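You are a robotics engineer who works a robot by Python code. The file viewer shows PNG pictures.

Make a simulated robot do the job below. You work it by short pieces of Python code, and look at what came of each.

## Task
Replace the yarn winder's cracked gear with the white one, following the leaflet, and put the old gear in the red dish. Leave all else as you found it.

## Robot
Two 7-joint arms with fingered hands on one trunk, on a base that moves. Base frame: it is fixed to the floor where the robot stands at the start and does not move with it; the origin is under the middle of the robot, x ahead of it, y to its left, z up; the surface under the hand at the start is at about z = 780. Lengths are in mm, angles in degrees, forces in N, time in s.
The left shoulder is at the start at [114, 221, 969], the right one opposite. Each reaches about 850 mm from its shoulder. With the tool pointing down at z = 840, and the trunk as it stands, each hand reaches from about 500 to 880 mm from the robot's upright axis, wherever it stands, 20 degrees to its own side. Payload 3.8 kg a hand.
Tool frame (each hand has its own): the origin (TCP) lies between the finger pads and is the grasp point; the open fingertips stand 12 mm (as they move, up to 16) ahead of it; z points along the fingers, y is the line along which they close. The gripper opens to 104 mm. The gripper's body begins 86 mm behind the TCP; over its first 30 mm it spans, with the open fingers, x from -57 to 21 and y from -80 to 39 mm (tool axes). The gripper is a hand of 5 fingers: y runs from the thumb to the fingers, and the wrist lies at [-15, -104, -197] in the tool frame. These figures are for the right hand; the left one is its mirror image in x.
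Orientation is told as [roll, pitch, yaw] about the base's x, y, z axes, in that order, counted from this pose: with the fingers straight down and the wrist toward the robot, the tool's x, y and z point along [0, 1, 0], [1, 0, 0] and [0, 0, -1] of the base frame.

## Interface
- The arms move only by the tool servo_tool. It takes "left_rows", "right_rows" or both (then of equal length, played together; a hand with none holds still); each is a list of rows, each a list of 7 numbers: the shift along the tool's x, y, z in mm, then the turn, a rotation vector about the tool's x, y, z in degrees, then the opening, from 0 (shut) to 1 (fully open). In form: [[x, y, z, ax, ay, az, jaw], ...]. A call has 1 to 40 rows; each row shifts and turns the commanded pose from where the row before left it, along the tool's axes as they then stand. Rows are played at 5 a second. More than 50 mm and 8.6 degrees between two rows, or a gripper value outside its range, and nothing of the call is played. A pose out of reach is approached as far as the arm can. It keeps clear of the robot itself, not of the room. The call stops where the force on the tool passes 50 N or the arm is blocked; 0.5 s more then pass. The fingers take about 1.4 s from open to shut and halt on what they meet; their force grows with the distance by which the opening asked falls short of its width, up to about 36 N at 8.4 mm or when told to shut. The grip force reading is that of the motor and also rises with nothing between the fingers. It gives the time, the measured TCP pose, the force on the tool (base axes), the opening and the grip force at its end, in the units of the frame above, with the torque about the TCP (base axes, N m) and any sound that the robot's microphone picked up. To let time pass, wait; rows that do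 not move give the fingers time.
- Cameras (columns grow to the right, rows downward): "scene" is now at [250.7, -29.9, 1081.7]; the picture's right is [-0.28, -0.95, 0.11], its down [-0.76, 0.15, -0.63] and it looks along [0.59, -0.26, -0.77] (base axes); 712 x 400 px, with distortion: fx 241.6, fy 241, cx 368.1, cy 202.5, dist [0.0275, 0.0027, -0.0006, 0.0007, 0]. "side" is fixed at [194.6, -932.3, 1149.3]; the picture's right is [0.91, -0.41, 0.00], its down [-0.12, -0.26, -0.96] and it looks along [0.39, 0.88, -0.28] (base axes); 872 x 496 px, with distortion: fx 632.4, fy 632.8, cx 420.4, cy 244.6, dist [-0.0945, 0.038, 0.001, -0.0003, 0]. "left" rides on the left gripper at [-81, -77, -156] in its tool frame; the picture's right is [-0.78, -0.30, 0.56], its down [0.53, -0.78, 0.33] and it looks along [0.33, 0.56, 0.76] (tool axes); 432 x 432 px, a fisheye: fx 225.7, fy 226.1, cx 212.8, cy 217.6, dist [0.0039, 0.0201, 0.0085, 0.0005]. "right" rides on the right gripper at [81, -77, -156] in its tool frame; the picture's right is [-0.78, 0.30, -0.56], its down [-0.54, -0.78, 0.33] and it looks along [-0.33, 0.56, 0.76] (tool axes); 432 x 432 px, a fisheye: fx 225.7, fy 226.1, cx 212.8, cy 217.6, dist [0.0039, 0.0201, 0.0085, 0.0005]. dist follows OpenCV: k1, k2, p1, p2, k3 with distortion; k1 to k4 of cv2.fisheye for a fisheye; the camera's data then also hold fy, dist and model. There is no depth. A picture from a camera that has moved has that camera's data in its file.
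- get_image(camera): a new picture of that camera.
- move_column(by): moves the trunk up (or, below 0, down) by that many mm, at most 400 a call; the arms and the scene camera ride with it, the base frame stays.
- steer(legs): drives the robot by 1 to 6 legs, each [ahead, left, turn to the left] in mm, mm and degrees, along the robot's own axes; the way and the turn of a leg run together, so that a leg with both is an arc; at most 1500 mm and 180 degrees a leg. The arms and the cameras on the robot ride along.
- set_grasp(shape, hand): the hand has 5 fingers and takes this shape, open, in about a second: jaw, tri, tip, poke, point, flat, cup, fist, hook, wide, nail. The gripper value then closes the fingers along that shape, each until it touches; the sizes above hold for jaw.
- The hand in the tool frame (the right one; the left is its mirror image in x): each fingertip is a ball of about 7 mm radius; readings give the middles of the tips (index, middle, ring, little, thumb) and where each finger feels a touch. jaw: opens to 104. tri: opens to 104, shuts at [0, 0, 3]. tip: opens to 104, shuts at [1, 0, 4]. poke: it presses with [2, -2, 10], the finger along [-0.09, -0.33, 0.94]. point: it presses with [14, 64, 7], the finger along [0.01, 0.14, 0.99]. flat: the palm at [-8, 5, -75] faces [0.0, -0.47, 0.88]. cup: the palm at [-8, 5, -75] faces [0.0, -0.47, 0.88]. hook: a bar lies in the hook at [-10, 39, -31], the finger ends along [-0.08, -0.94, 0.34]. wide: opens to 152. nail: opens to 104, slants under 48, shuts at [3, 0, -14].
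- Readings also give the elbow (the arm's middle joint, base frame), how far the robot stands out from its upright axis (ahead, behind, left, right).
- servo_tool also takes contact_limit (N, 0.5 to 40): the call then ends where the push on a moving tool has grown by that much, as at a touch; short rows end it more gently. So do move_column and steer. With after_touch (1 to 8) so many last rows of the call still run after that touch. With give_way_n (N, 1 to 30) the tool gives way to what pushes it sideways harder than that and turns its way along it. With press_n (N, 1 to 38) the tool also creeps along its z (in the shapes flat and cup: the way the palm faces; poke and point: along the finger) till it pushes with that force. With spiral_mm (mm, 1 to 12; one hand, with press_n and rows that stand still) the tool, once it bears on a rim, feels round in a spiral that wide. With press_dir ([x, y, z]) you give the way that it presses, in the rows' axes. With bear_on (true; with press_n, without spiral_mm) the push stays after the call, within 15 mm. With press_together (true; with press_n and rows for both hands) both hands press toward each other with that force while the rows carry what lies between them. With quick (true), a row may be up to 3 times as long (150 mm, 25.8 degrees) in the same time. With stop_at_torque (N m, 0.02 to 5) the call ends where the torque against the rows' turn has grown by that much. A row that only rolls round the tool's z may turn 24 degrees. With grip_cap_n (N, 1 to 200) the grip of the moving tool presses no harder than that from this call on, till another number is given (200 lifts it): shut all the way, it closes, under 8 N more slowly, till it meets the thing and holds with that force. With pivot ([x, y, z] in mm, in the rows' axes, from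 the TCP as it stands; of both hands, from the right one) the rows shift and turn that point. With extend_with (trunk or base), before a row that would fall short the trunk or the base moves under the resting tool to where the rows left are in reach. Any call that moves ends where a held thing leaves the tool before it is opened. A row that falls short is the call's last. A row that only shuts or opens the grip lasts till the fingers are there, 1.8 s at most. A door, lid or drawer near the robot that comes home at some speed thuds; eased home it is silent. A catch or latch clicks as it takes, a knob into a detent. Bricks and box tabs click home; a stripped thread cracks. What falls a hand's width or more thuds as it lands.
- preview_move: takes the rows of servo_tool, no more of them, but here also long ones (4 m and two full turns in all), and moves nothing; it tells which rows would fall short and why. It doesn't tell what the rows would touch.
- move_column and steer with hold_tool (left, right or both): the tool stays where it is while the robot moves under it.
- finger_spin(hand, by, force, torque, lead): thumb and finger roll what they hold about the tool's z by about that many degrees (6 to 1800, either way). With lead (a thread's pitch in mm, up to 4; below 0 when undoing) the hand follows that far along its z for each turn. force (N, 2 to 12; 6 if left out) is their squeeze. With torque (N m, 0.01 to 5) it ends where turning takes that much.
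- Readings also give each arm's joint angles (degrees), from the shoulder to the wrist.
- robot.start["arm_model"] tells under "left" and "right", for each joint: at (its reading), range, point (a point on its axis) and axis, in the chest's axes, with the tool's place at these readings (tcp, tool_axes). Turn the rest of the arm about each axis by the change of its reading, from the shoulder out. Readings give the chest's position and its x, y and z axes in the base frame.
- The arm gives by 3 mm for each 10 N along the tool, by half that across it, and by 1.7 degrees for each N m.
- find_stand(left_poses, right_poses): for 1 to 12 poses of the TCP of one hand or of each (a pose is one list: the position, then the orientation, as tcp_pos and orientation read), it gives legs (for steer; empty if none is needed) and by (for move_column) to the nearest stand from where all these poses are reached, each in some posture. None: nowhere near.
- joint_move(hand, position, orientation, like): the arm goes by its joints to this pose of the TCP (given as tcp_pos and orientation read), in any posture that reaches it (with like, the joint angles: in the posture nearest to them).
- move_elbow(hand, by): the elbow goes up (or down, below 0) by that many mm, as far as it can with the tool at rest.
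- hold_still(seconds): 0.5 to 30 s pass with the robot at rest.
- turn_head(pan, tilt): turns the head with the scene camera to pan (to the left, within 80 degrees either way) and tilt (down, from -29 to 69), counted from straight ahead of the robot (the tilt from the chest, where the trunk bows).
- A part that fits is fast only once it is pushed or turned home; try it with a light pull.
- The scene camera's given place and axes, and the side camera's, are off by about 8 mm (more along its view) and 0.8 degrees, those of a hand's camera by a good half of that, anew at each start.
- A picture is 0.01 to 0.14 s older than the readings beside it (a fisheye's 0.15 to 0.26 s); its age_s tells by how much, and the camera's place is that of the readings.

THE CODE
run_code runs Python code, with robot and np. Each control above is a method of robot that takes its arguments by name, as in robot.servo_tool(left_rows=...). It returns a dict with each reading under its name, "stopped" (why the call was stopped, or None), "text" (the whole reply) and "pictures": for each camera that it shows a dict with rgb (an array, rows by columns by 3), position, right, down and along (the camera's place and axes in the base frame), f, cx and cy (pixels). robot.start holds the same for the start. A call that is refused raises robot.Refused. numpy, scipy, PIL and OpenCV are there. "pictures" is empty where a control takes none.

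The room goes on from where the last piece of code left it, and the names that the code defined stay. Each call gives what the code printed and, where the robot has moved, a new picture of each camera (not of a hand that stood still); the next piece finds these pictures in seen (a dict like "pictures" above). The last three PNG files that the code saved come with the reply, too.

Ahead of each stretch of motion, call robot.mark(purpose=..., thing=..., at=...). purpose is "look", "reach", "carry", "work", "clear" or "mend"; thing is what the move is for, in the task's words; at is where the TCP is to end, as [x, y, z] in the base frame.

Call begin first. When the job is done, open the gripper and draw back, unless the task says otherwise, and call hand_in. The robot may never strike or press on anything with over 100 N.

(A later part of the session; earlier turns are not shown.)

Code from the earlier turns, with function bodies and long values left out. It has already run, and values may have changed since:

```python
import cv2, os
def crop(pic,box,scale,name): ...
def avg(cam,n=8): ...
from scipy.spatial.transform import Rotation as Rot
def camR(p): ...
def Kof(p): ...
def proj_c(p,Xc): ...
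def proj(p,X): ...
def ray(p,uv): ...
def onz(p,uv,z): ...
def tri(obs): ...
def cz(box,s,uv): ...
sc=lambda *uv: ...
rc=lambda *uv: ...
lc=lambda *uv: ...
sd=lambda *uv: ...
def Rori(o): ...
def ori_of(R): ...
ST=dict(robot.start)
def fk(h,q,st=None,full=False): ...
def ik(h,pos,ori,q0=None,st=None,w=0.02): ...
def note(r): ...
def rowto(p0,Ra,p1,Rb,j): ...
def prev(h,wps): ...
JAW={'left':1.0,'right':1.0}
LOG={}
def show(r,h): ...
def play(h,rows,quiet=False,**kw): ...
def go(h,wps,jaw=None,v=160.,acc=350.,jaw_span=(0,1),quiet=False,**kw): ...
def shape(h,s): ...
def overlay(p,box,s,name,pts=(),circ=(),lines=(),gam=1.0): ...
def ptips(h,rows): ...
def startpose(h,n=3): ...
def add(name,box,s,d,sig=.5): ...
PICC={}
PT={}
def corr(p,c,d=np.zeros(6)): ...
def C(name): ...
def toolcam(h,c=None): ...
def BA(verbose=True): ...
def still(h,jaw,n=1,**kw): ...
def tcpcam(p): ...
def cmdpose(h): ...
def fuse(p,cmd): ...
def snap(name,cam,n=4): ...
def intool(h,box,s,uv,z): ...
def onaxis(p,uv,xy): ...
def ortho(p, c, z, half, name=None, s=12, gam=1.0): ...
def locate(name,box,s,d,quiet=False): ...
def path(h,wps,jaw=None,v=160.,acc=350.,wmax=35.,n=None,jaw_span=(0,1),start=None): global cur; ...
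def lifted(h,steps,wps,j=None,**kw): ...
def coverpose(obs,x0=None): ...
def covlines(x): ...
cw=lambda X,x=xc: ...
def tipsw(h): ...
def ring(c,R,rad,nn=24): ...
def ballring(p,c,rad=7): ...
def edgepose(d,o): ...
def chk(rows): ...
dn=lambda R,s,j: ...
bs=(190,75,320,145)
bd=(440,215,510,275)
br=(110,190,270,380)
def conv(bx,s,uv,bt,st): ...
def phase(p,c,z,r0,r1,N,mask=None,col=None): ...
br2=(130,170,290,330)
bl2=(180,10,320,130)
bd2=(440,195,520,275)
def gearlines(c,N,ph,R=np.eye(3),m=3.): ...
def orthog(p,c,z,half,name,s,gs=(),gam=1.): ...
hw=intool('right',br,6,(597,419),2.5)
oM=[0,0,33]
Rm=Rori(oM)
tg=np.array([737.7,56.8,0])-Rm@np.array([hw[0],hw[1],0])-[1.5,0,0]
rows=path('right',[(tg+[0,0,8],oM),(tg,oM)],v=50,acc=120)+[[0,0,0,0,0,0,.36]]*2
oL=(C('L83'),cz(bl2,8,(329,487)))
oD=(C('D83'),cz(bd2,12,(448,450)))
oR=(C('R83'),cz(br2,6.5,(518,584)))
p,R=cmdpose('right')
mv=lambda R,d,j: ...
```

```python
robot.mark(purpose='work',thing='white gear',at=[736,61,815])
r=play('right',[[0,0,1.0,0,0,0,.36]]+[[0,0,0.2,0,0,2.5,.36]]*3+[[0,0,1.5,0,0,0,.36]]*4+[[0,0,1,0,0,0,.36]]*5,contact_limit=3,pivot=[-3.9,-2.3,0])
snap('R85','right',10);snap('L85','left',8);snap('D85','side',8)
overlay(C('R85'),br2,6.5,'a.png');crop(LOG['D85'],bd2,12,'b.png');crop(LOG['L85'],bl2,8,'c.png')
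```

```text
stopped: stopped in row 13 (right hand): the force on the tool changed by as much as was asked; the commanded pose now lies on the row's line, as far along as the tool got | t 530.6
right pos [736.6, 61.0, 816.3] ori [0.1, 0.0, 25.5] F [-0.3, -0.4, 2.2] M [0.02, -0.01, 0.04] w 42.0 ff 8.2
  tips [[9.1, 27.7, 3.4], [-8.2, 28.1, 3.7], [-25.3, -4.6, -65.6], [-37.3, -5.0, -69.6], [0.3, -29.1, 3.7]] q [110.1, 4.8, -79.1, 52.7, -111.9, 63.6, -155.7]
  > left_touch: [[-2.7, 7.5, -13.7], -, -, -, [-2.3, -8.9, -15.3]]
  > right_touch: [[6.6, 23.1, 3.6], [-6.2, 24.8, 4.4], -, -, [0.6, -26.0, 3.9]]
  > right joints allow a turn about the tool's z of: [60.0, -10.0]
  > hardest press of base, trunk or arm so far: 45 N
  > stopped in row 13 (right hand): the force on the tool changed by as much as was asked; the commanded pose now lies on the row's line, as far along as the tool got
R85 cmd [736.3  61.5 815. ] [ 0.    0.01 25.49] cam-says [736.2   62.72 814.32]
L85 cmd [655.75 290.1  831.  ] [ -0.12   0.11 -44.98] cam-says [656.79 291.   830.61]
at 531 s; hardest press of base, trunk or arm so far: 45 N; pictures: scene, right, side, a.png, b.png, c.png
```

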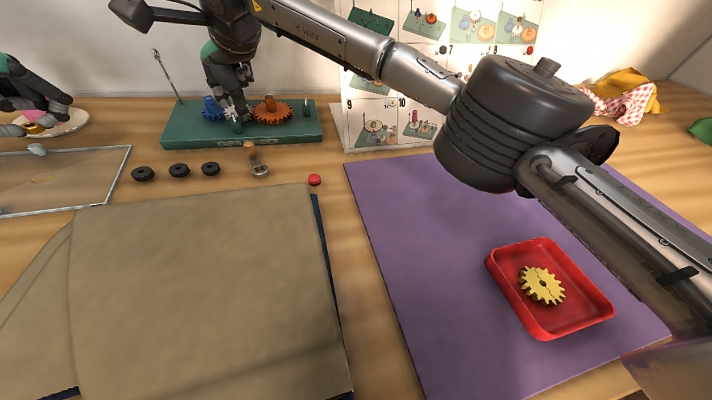

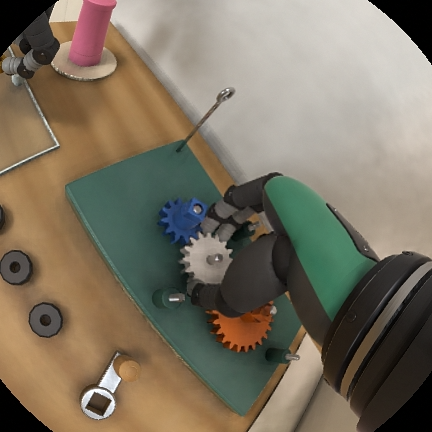

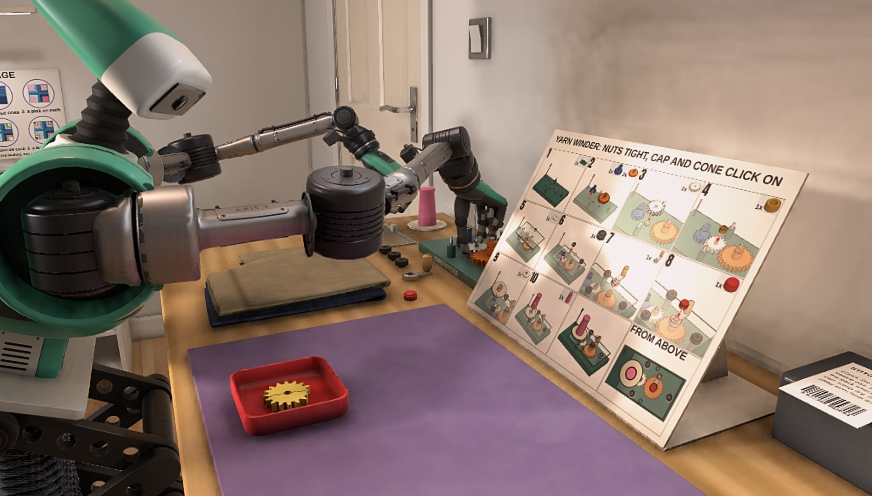

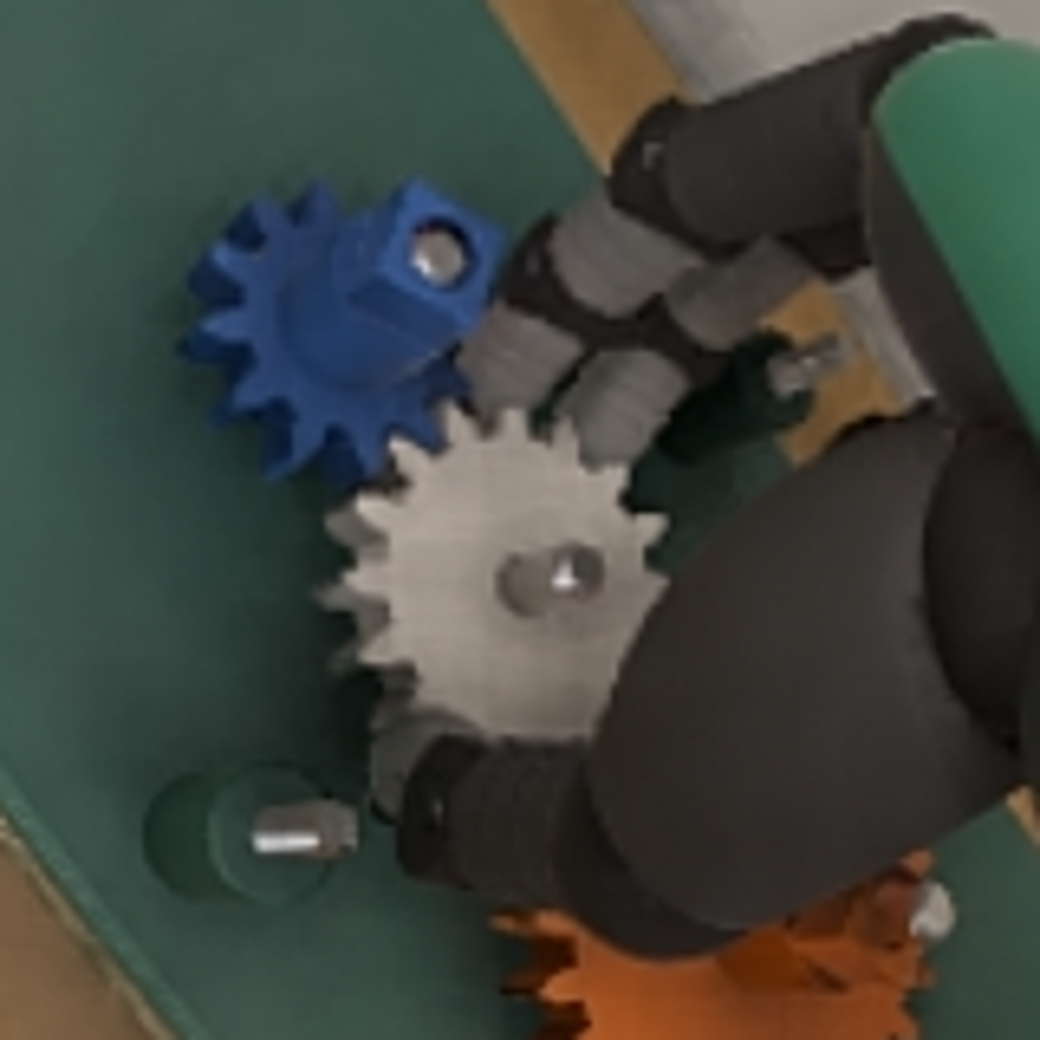

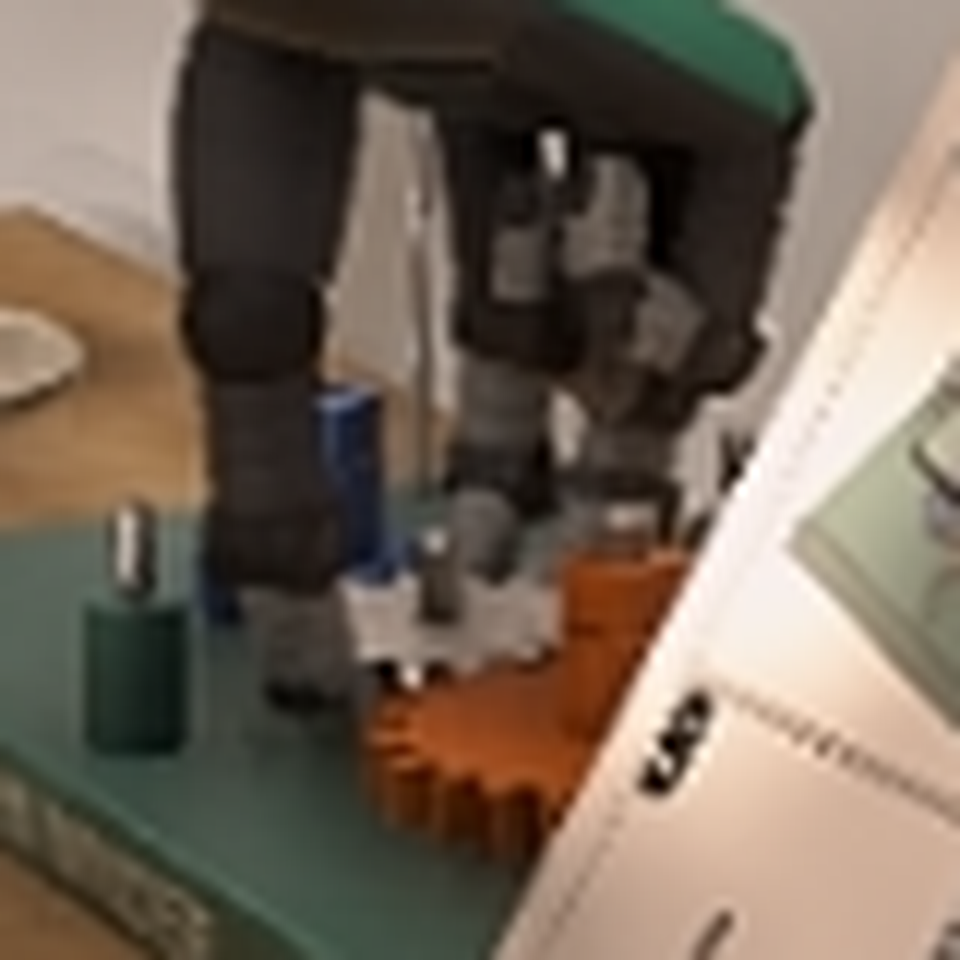

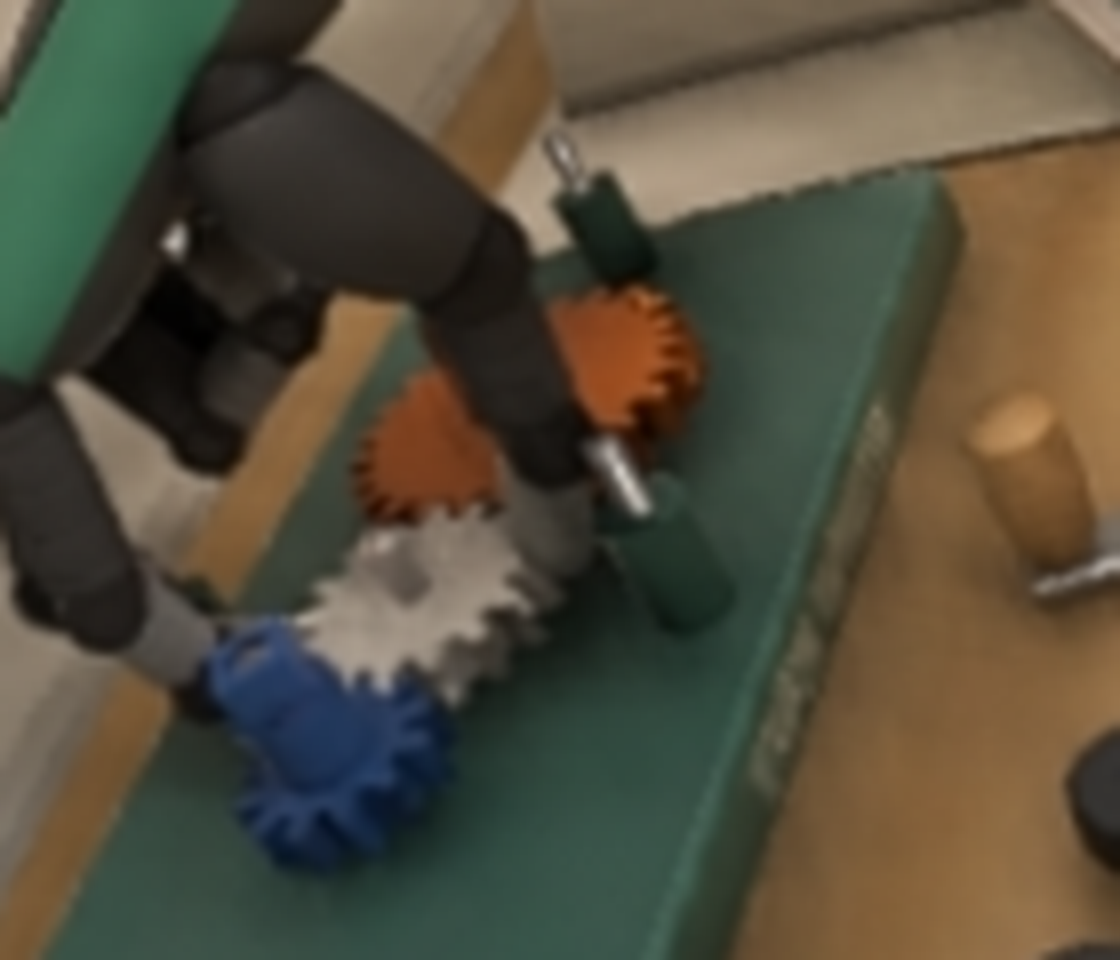

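```python
robot.mark(purpose='clear',thing='white gear',at=[500,-205,1000])
r=still('right',0.51)
print(ST.get('right_touch'))
rowsR=lifted('right',[4,8,12],[([734,59,868],[0,0,25]),([680,10,910],[0,0,20]),([580,-110,960],[0,0,8]),([500,-205,1000],[0,0,0])],jaw=0.6,v=220,acc=380)
p,R=cmdpose('left');nwait=7
rowsL=[[0,0,0,0,0,0,0]]*nwait+path('left',[([690,170,868],[0,0,-40]),([732,72,862],[0,0,-36]),([739.85,58.95,836],[0,0,-36])],v=150,acc=300)
n_=max(len(rowsR),len(rowsL))+2;print(len(rowsR),len(rowsL))
rowsR+=[[0,0,0,0,0,0,rowsR[-1][6]]]*(n_-len(rowsR));rowsL+=[[0,0,0,0,0,0,0]]*(n_-len(rowsL))
print(robot.preview_move(left_rows=rowsL,right_rows=rowsR)['text'])
def trace(h,rows):
    p,R=cmdpose(h);o=[]
    for rw in rows:
        p=p+R@np.array(rw[:3]);R=R@Rot.from_rotvec(rw[3:6],degrees=True).as_matrix();o.append((p,R))
    return o
a=trace('left',rowsL);b_=trace('right',rowsR)
print([ (round(np.linalg.norm(x[0]-y[0])), round(np.linalg.norm(x[0]+x[1]@[-81,-77,-156]-y[0]-y[1]@[81,-77,-156]))) for x,y in zip(a,b_)])
```

```text
stopped: None | t 532.1
right pos [737.3, 61.0, 815.8] ori [0.1, 0.0, 25.5] F [0.3, 0.2, -0.4] M [0.01, 0.02, 0.05] w 53.1 ff 0.1
  tips [[8.9, 34.2, 3.6], [-8.0, 33.6, 3.9], [-24.4, -7.1, -58.8], [-36.0, -8.9, -64.9], [0.3, -35.9, 3.1]] q [110.1, 4.8, -79.1, 52.8, -112.0, 63.5, -155.6]
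  > left_mean force: [0.09, -0.07, 0.02]
  > left_touch: [[-3.2, 7.3, -14.0], -, -, -, [-1.1, -9.0, -14.8]]
  > right_mean force: [-0.06, -0.24, 0.86]
  > right joints allow a turn about the tool's z of: [60.0, -10.0]
  > hardest press of base, trunk or arm so far: 45 N
[[6.6, 23.1, 3.6], [-6.2, 24.8, 4.4], None, None, [0.6, -26.0, 3.9]]
16 19
every row is in reach
left fingertips at the last pose, as now bent (base frame): [[749.0, 49.0, 850.0], [743.0, 68.0, 893.0], [751.0, 82.0, 900.0], [757.0, 92.0, 905.0], [727.0, 66.0, 851.0]]
right fingertips at the last pose, as now bent (base frame): [[534.0, -196.0, 996.0], [534.0, -213.0, 996.0], [493.0, -230.0, 1059.0], [491.0, -241.0, 1065.0], [465.0, -205.0, 997.0]]
[(243, 206), (242, 205), (243, 206), (243, 206), (246, 209), (258, 217), (284, 237), (307, 254), (324, 263), (334, 265), (346, 270), (361, 279), (380, 293), (393, 303), (396, 305), (391, 302), (387, 300), (391, 307), (393, 310), (393, 310), (393, 310)]
at 532 s; hardest press of base, trunk or arm so far: 45 N; pictures: scene, right, side
```

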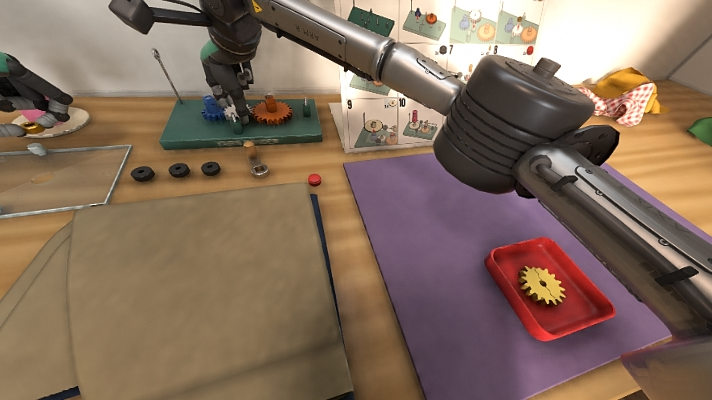

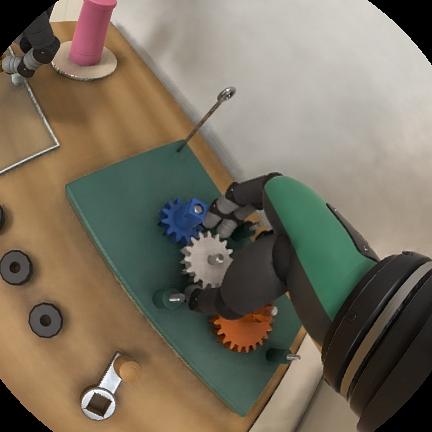

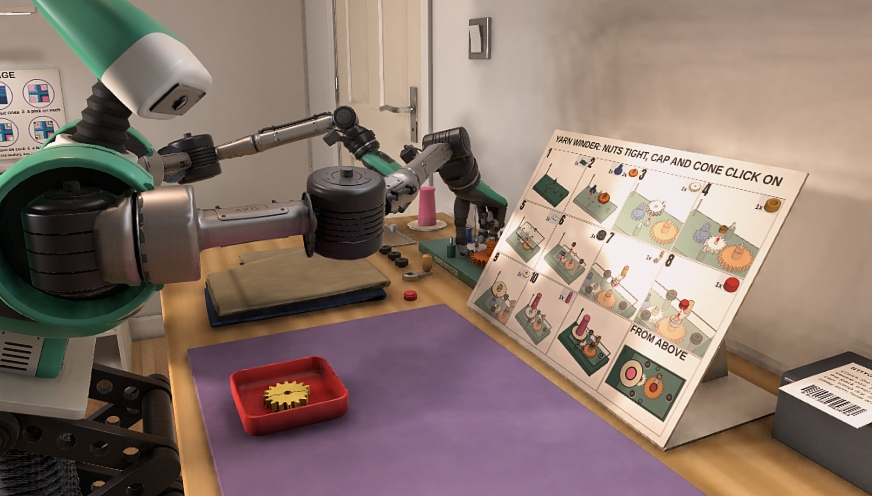

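```python
rowsL=[[0,0,0,0,0,0,0]]*nwait+path('left',[([690,170,868],[0,0,-40]),([732,70,860],[0,0,-36]),([739.85,58.95,840],[0,0,-36]),([739.85,58.95,824],[0,0,-36])],v=150,acc=260)+[[0,0,0,0,0,0,0]]*2
rowsR=[r_ for r_ in rowsR][:16];rowsR+=[[0,0,0,0,0,0,rowsR[-1][6]]]*(len(rowsL)-len(rowsR))
robot.mark(purpose='carry',thing='brass spacer',at=[739.9,59,806])
r=robot.servo_tool(left_rows=rowsL,right_rows=rowsR);note(r);JAW['right']=rowsR[-1][6];show(r,['left','right']);print(ST['right_elbow'],ST['left_elbow'])
snap('L86','left',10);snap('D86','side',8);snap('S86','scene',8)
b=(170,180,300,310);overlay(C('L86'),b,8,'a.png',gam=.8);crop(LOG['D86'],bd,14,'b.png');crop(LOG['S86'],bs,8,'c.png')
```

```text
stopped: None | t 536.6
left pos [739.3, 59.6, 824.0] ori [0.3, -0.1, -35.9] F [0.6, -0.1, 0.1] M [0.02, -0.01, -0.02] w 13.2 ff 5.1
  tips [[-2.7, 12.9, -14.0], [9.3, -2.4, -56.9], [24.4, -5.3, -63.4], [37.4, -5.9, -69.2], [-2.1, -15.4, -14.4]] q [108.3, 23.4, -75.3, 63.3, 79.1, -63.6, 3.0]
right pos [499.3, -205.0, 1001.7] ori [-0.1, 0.0, 0.1] F [0.1, 0.7, 0.0] M [-0.02, -0.01, 0.0] w 61.6 ff 0.0
  tips [[7.3, 38.0, 4.0], [-9.1, 37.9, 3.9], [-24.9, -7.0, -56.4], [-36.2, -8.1, -62.1], [0.1, -39.0, 3.2]] q [125.4, 62.2, -62.7, 120.4, -95.8, 101.2, -125.1]
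  > left_mean force: [0.0, 0.03, 0.01]
  > left_touch: [[-3.2, 8.7, -14.0], -, -, -, [-2.8, -9.0, -15.1]]
  > right_mean force: [-0.13, 0.07, -0.17]
  > left joints allow a turn about the tool's z of: [40.0, -100.0]
  > right joints allow a turn about the tool's z of: [80.0, -40.0]
  > hardest press of base, trunk or arm so far: 45 N
[267.3, -466.5, 1026.8] [392.5, 310.9, 963.9]
L86 cmd [739.9  59.  824. ] [  0.    -0.01 -36.01] cam-says [739.68  59.05 823.95]
at 537 s; hardest press of base, trunk or arm so far: 45 N; pictures: scene, right, left, side, a.png, b.png, c.png
```

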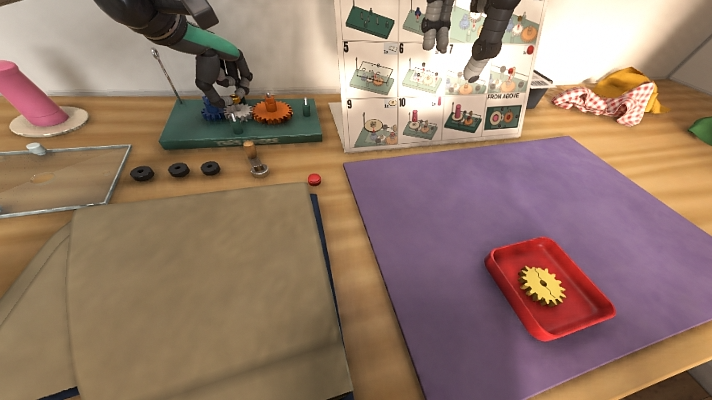

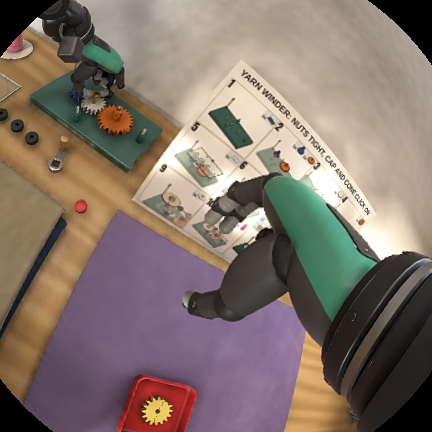

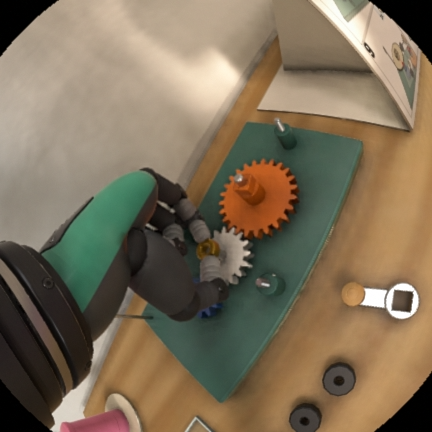

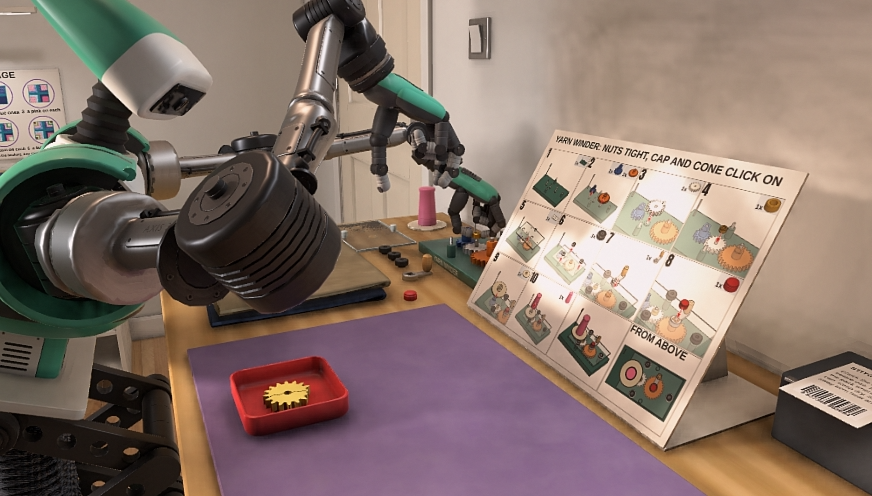

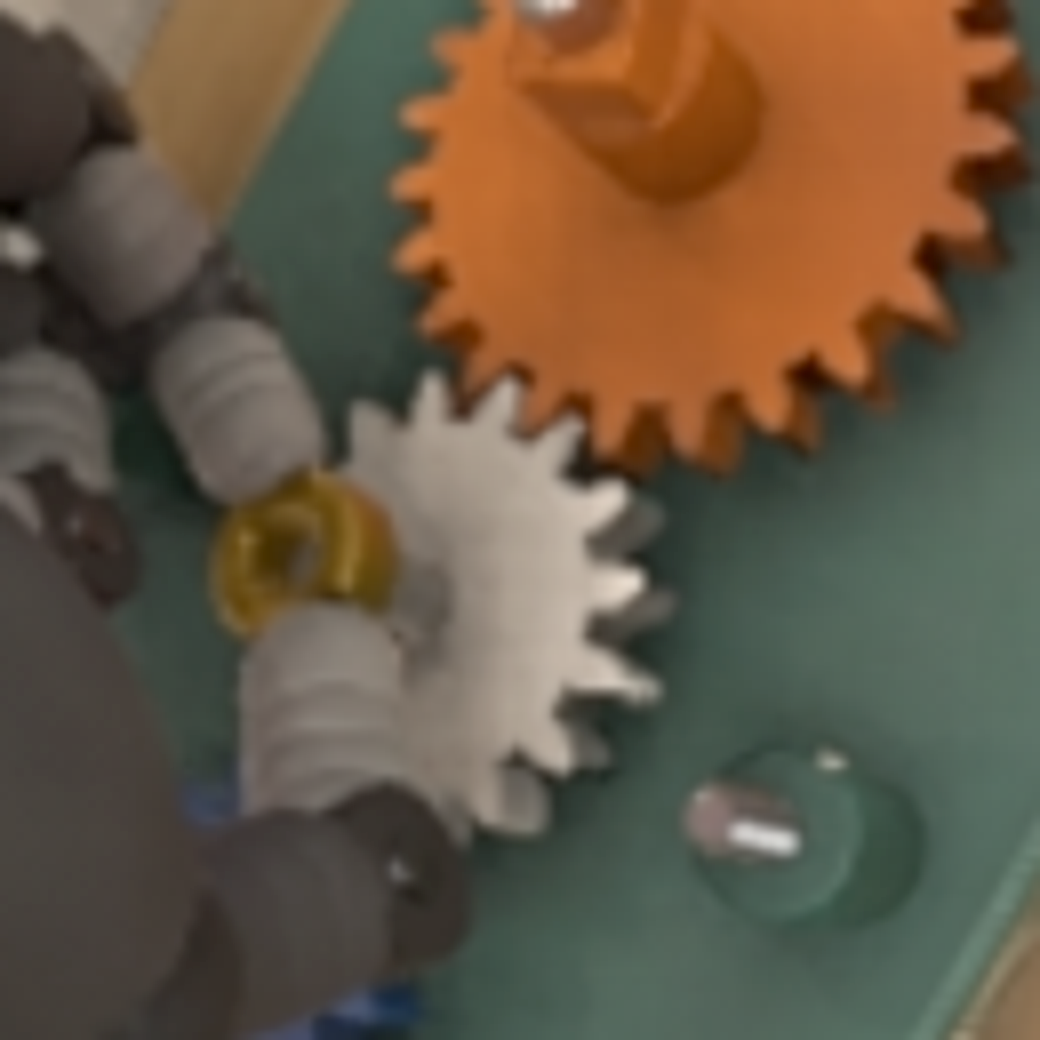

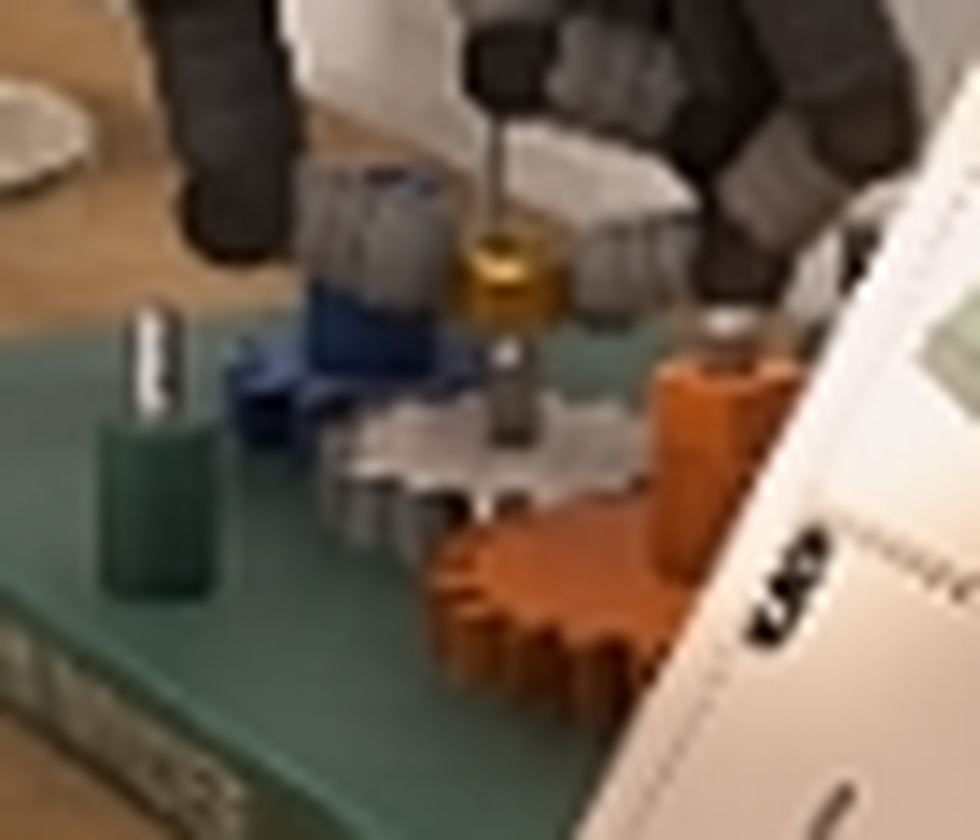

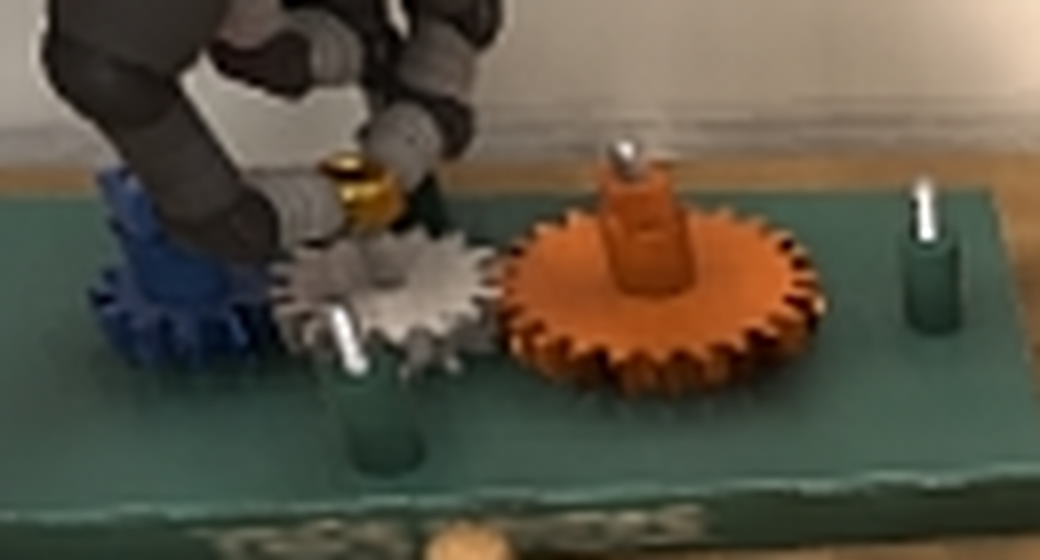

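```python
r=play('left',[[0,0.7,1.5,0,0,0,0]]+[[0,0,1.5,0,0,0,0]]*4+[[0,0,2.5,0,0,0,0]]*3+[[0,0,1,0,0,0,0]]*6,contact_limit=2)
snap('L87','left',10);snap('D87','side',8)
overlay(C('L87'),b,8,'a.png',gam=.8);crop(LOG['D87'],bd,14,'b.png')
```

```text
stopped: stopped in row 13 (left hand): the force on the tool changed by as much as was asked; the commanded pose now lies on the row's line, as far along as the tool got | t 539.8
left pos [740.4, 58.6, 806.0] ori [0.3, -0.1, -35.9] F [-0.5, 1.3, 0.8] M [-0.03, -0.06, 0.03] w 13.3 ff 4.7
  tips [[-2.7, 12.9, -14.0], [9.3, -2.4, -56.9], [24.4, -5.3, -63.4], [37.4, -5.9, -69.2], [-2.1, -15.4, -14.4]] q [106.4, 23.5, -75.5, 63.5, 78.1, -62.0, 3.0]
  > left_touch: [[-3.0, 8.7, -11.4], -, -, -, [-2.8, -10.1, -13.5]]
  > left joints allow a turn about the tool's z of: [40.0, -100.0]
  > hardest press of base, trunk or arm so far: 45 N
  > stopped in row 13 (left hand): the force on the tool changed by as much as was asked; the commanded pose now lies on the row's line, as far along as the tool got
L87 cmd [740.4  58.6 806. ] [  0.02  -0.04 -35.99] cam-says [740.25  59.72 805.44]
at 540 s; hardest press of base, trunk or arm so far: 45 N; pictures: scene, left, side, a.png, b.png
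```

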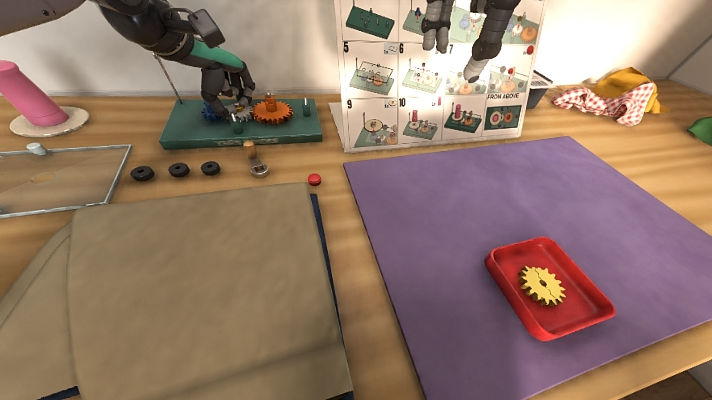

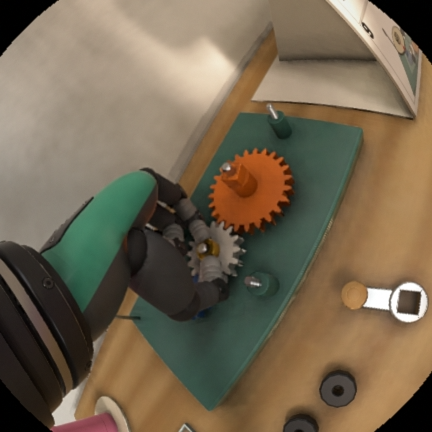

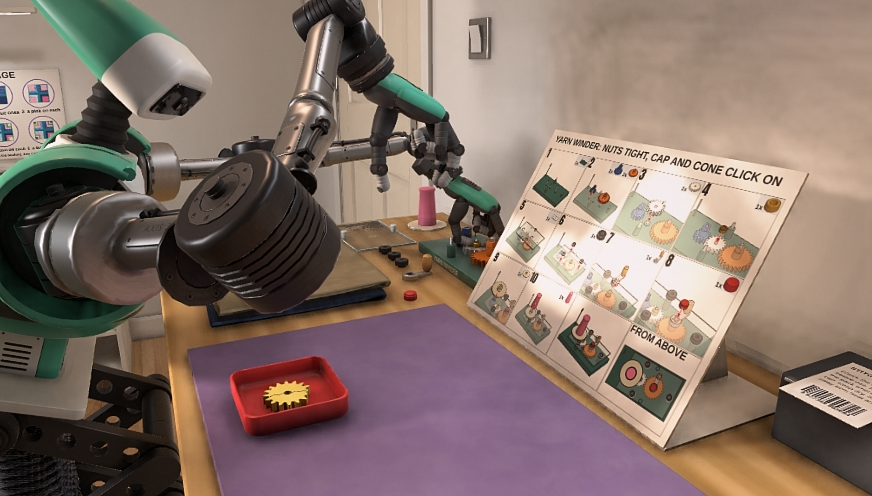

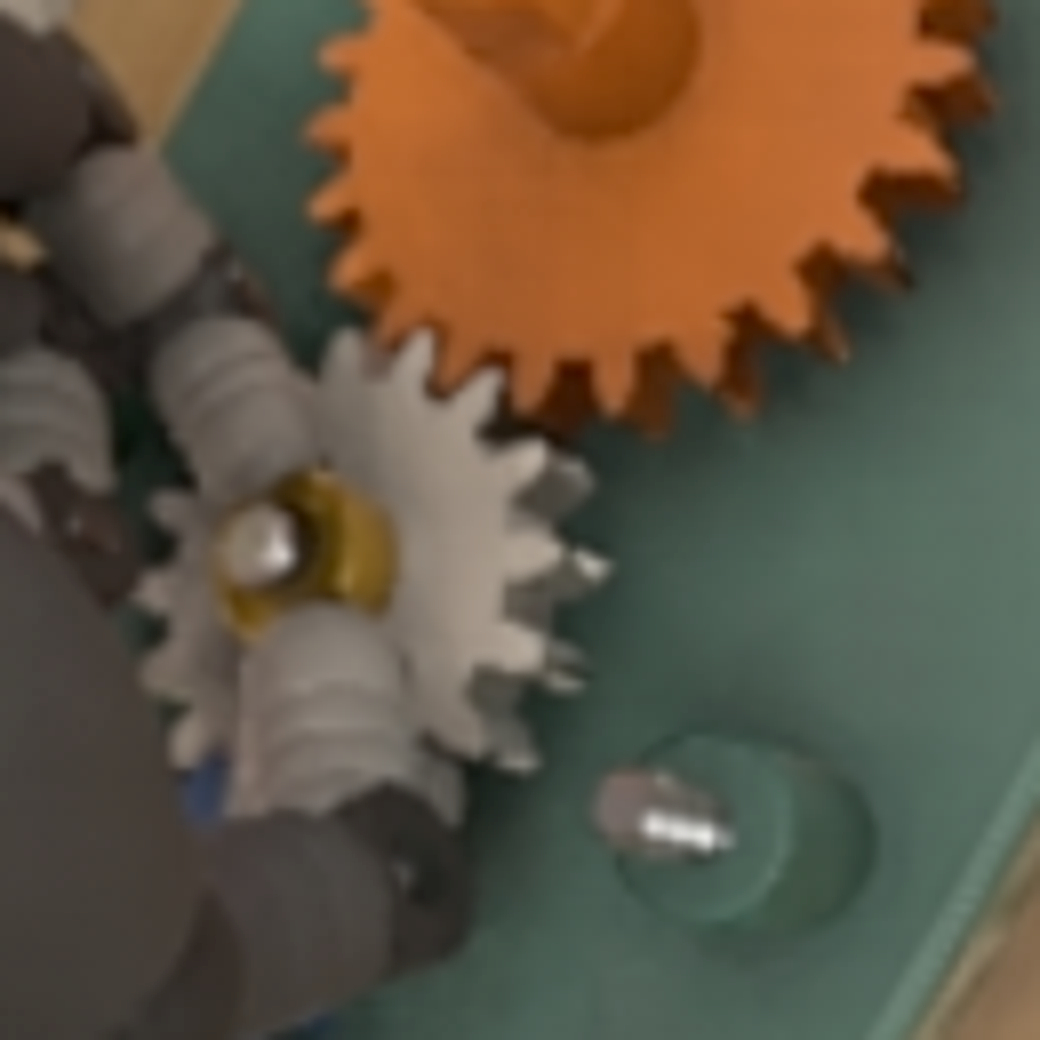

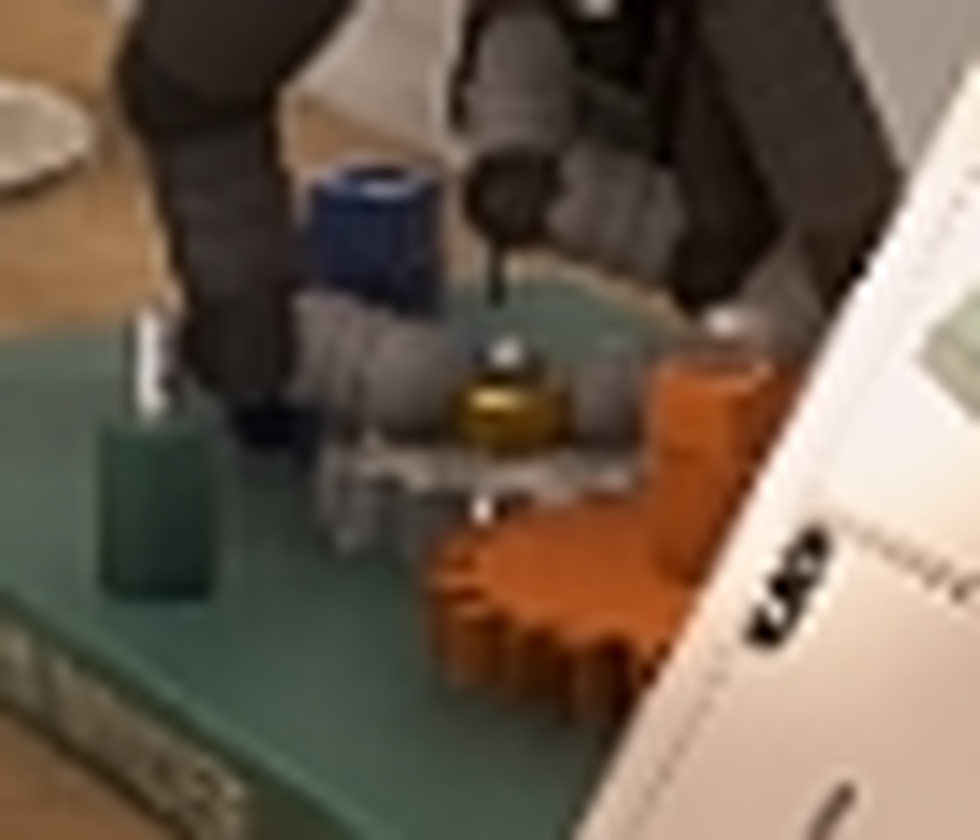

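```python
robot.mark(purpose='clear',thing='brass spacer',at=[680,160,885])
r=still('left',0.23,quiet=True)
rows=lifted('left',[6,10,12],[([738,62,860],[0,0,-35]),([705,115,885],[0,0,-24]),([675,170,885],[0,0,-15])],jaw=0.5,v=170,acc=350,jaw_span=(.3,1))
r=play('left',rows,quiet=True)
robot.mark(purpose='reach',thing='clear cover',at=[615,322,792])
shape('left','wide')
snap('L88','left',10);snap('S88','scene',6);snap('D88','side',6)
crop(LOG['L88'],(190,100,350,260),6.5,'a.png');crop(LOG['L88'],(110,230,340,432),4.5,'b.png');crop(LOG['S88'],(0,120,150,230),7,'c.png')
```

```text
stopped: None | t 542.7
left pos [740.9, 59.4, 803.2] ori [0.4, -0.3, -35.6] F [0.9, 0.4, 0.2] M [0.02, 0.04, -0.01] w 147.8 ff 0.0
  tips [[-6.0, 81.8, -14.1], [12.0, 77.4, -10.4], [28.1, 74.2, -11.7], [45.9, 69.8, -30.2], [1.3, -82.5, -13.8]] q [106.3, 23.8, -75.5, 64.0, 77.6, -61.8, 3.6]
  > hardest press of base, trunk or arm so far: 45 N
L88 cmd [740.6  58.5 806. ] [  0.29  -0.13 -35.87] cam-says [741.25  61.96 803.68]
at 543 s; hardest press of base, trunk or arm so far: 45 N; pictures: scene, left, side, a.png, b.png, c.png
```

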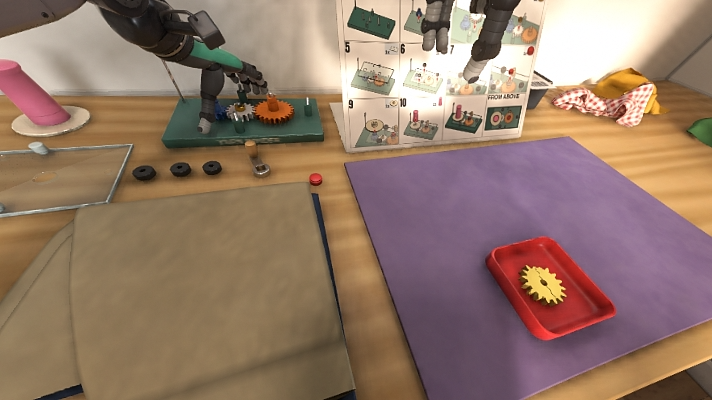

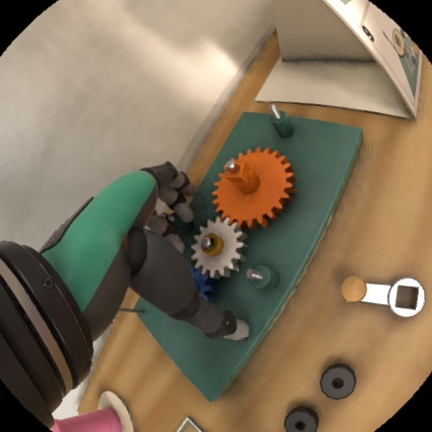

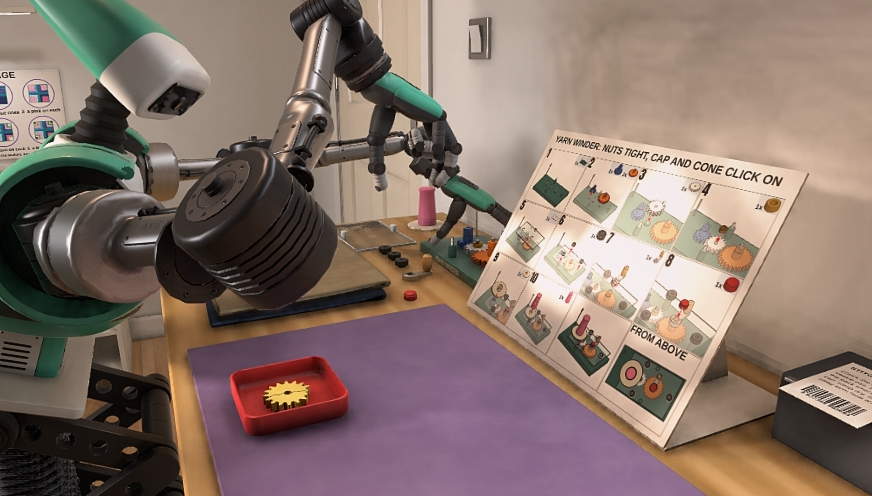

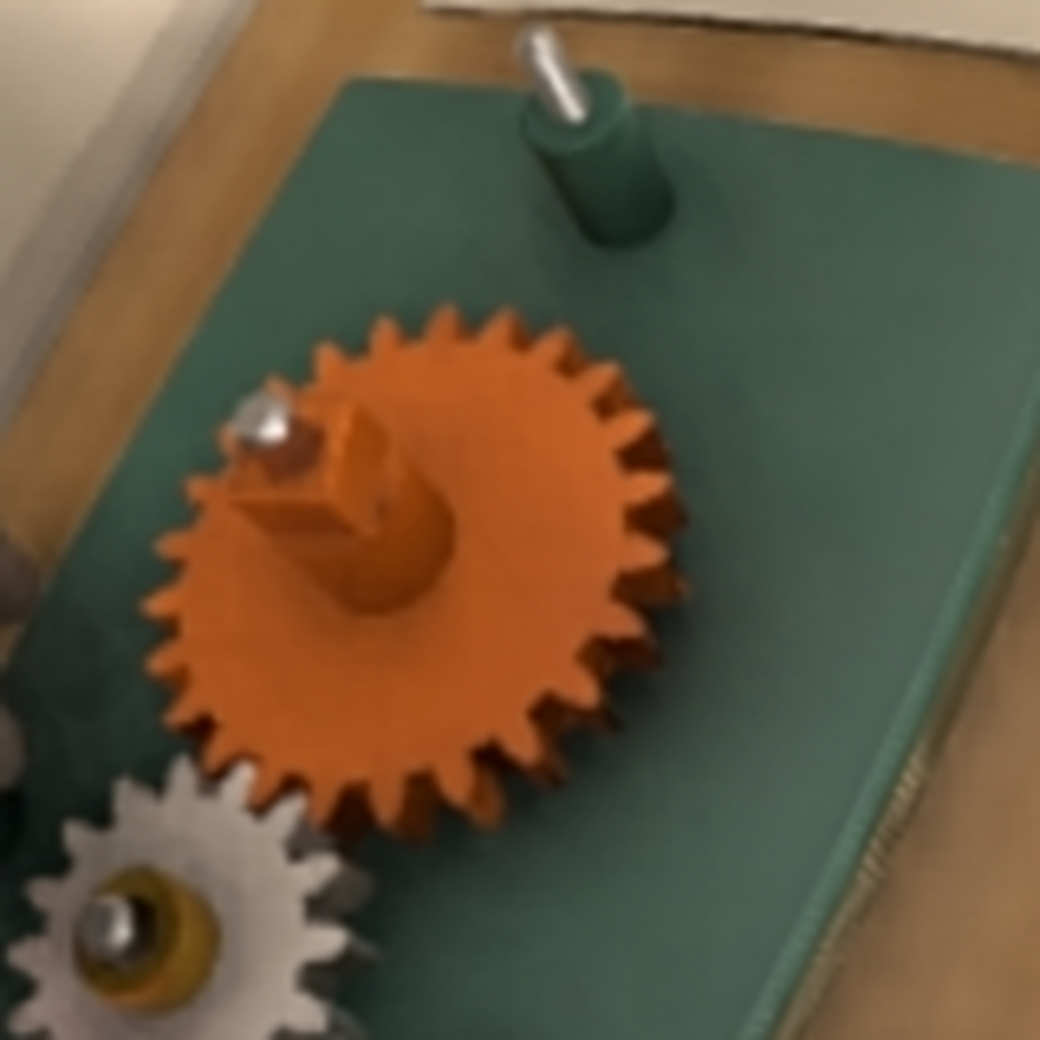

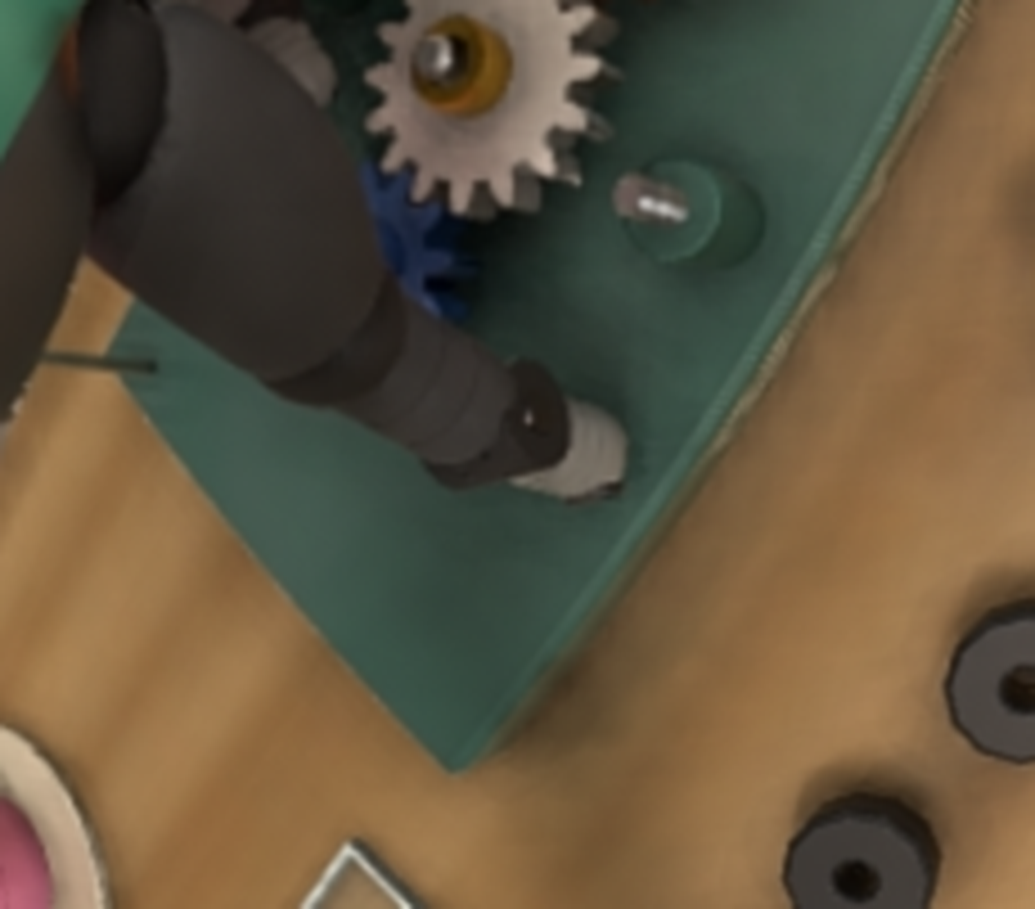

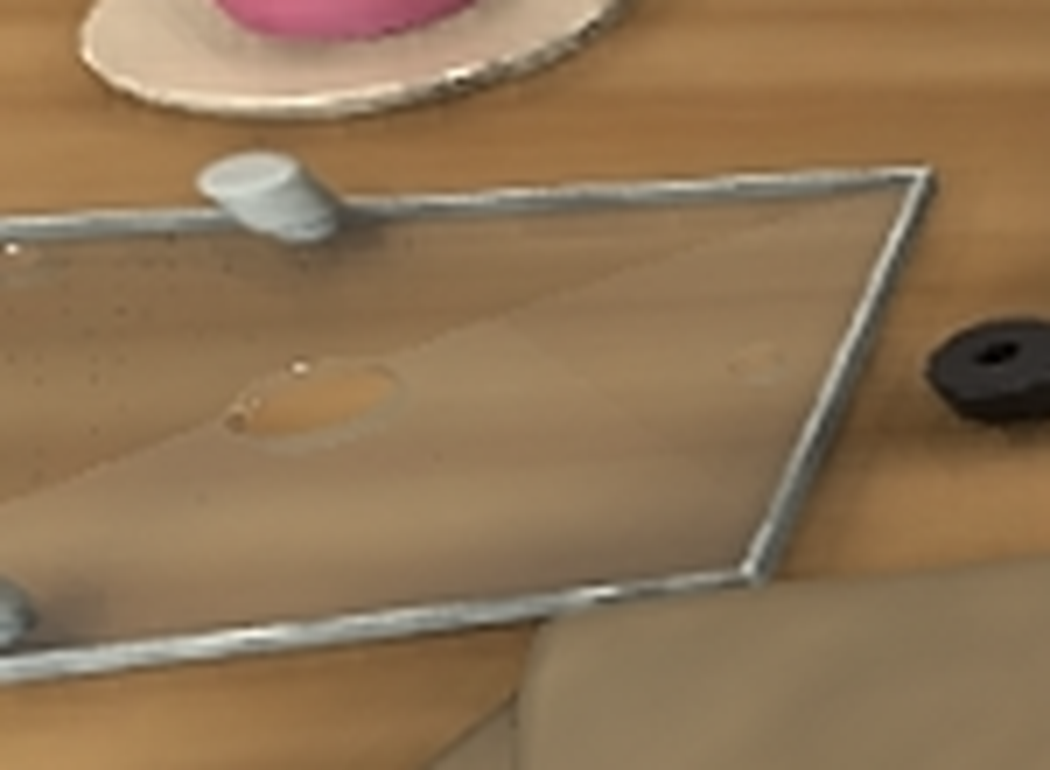

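```python
print(r['stopped']);print(r['text'][-600:])
print(tipsw('left'))
import scipy.ndimage as ndi
a=LOG['D86']['rgb'].astype(float);b_=LOG['D88']['rgb'].astype(float)
im=np.concatenate([LOG['D86']['rgb'][225:290,410:510],LOG['D88']['rgb'][225:290,410:510]],0);crop(im,(0,0,100,130),9,'a.png')
def shift(a,b,box):
    x0,y0,x1,y1=box;A=cv2.cvtColor(a[y0:y1,x0:x1],cv2.COLOR_RGB2GRAY).astype(np.float32);B=cv2.cvtColor(b[y0:y1,x0:x1],cv2.COLOR_RGB2GRAY).astype(np.float32)
    W=np.eye(2,3,dtype=np.float32)
    try: cc,W=cv2.findTransformECC(A,B,W,cv2.MOTION_TRANSLATION,(3,100,1e-6),None,1)
    except Exception as e: return None
    return W[:,2].round(2),round(cc,3)
for nm,box in [('base front',(436,258,472,286)),('post F',(445,243,459,261)),('nuts',(376,243,412,270)),('crank',(402,255,432,282))]:
    print(nm,shift(LOG['D86']['rgb'],LOG['D88']['rgb'],box))
overlay(C('L88'),(130,90,380,410),3.3,'b.png',pts=[PT[k] for k in['n1','n2','baseFL','baseFR','studF','studR','pinO','pinI','studB']],lines=sum([ballring(C('L88'),t) for t in tipsw('left')],[]))
```

```text
stopped in row 1 (left hand): the held thing left the tool; the commanded pose is now the measured one
.0, 3.2]]
right_joint angles: [125.4, 62.2, -62.7, 120.4, -95.8, 101.2, -125.1]
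right_elbow: [267.4, -466.7, 1024.0]
left joints allow a turn about the tool's z of: [40.0, -100.0]
trunk travel left (down, up): [-78.0, 379.0]
robot x, y, heading: [-2.6, -1.0, -0.0]
stands out: [795.0, 316.0, 386.0, 541.0]
chest position: [75.3, -0.6, 986.4]
chest axes: [[0.9313, 0.0, -0.3642], [0.0, 1.0, 0.0], [0.3642, 0.0, 0.9313]]
head pan, tilt: [-17.5, 29.6]
hardest press of base, trunk or arm so far: 45 N
stopped in row 1 (left hand): the held thing left the tool; the commanded pose is now the measured one
[[803.   6. 820.]
 [810.  23. 816.]
 [818.  38. 817.]
 [825.  54. 837.]
 [675. 107. 819.]]
base front (array([ 0.81, -0.18], dtype=float32), 0.969)
post F (array([1.11, 0.37], dtype=float32), 0.896)
nuts (array([-0.01, -0.01], dtype=float32), 0.999)
crank (array([ 0.03, -0.02], dtype=float32), 0.999)
at 543 s; hardest press of base, trunk or arm so far: 45 N; pictures: scene, side, a.png, b.png
```

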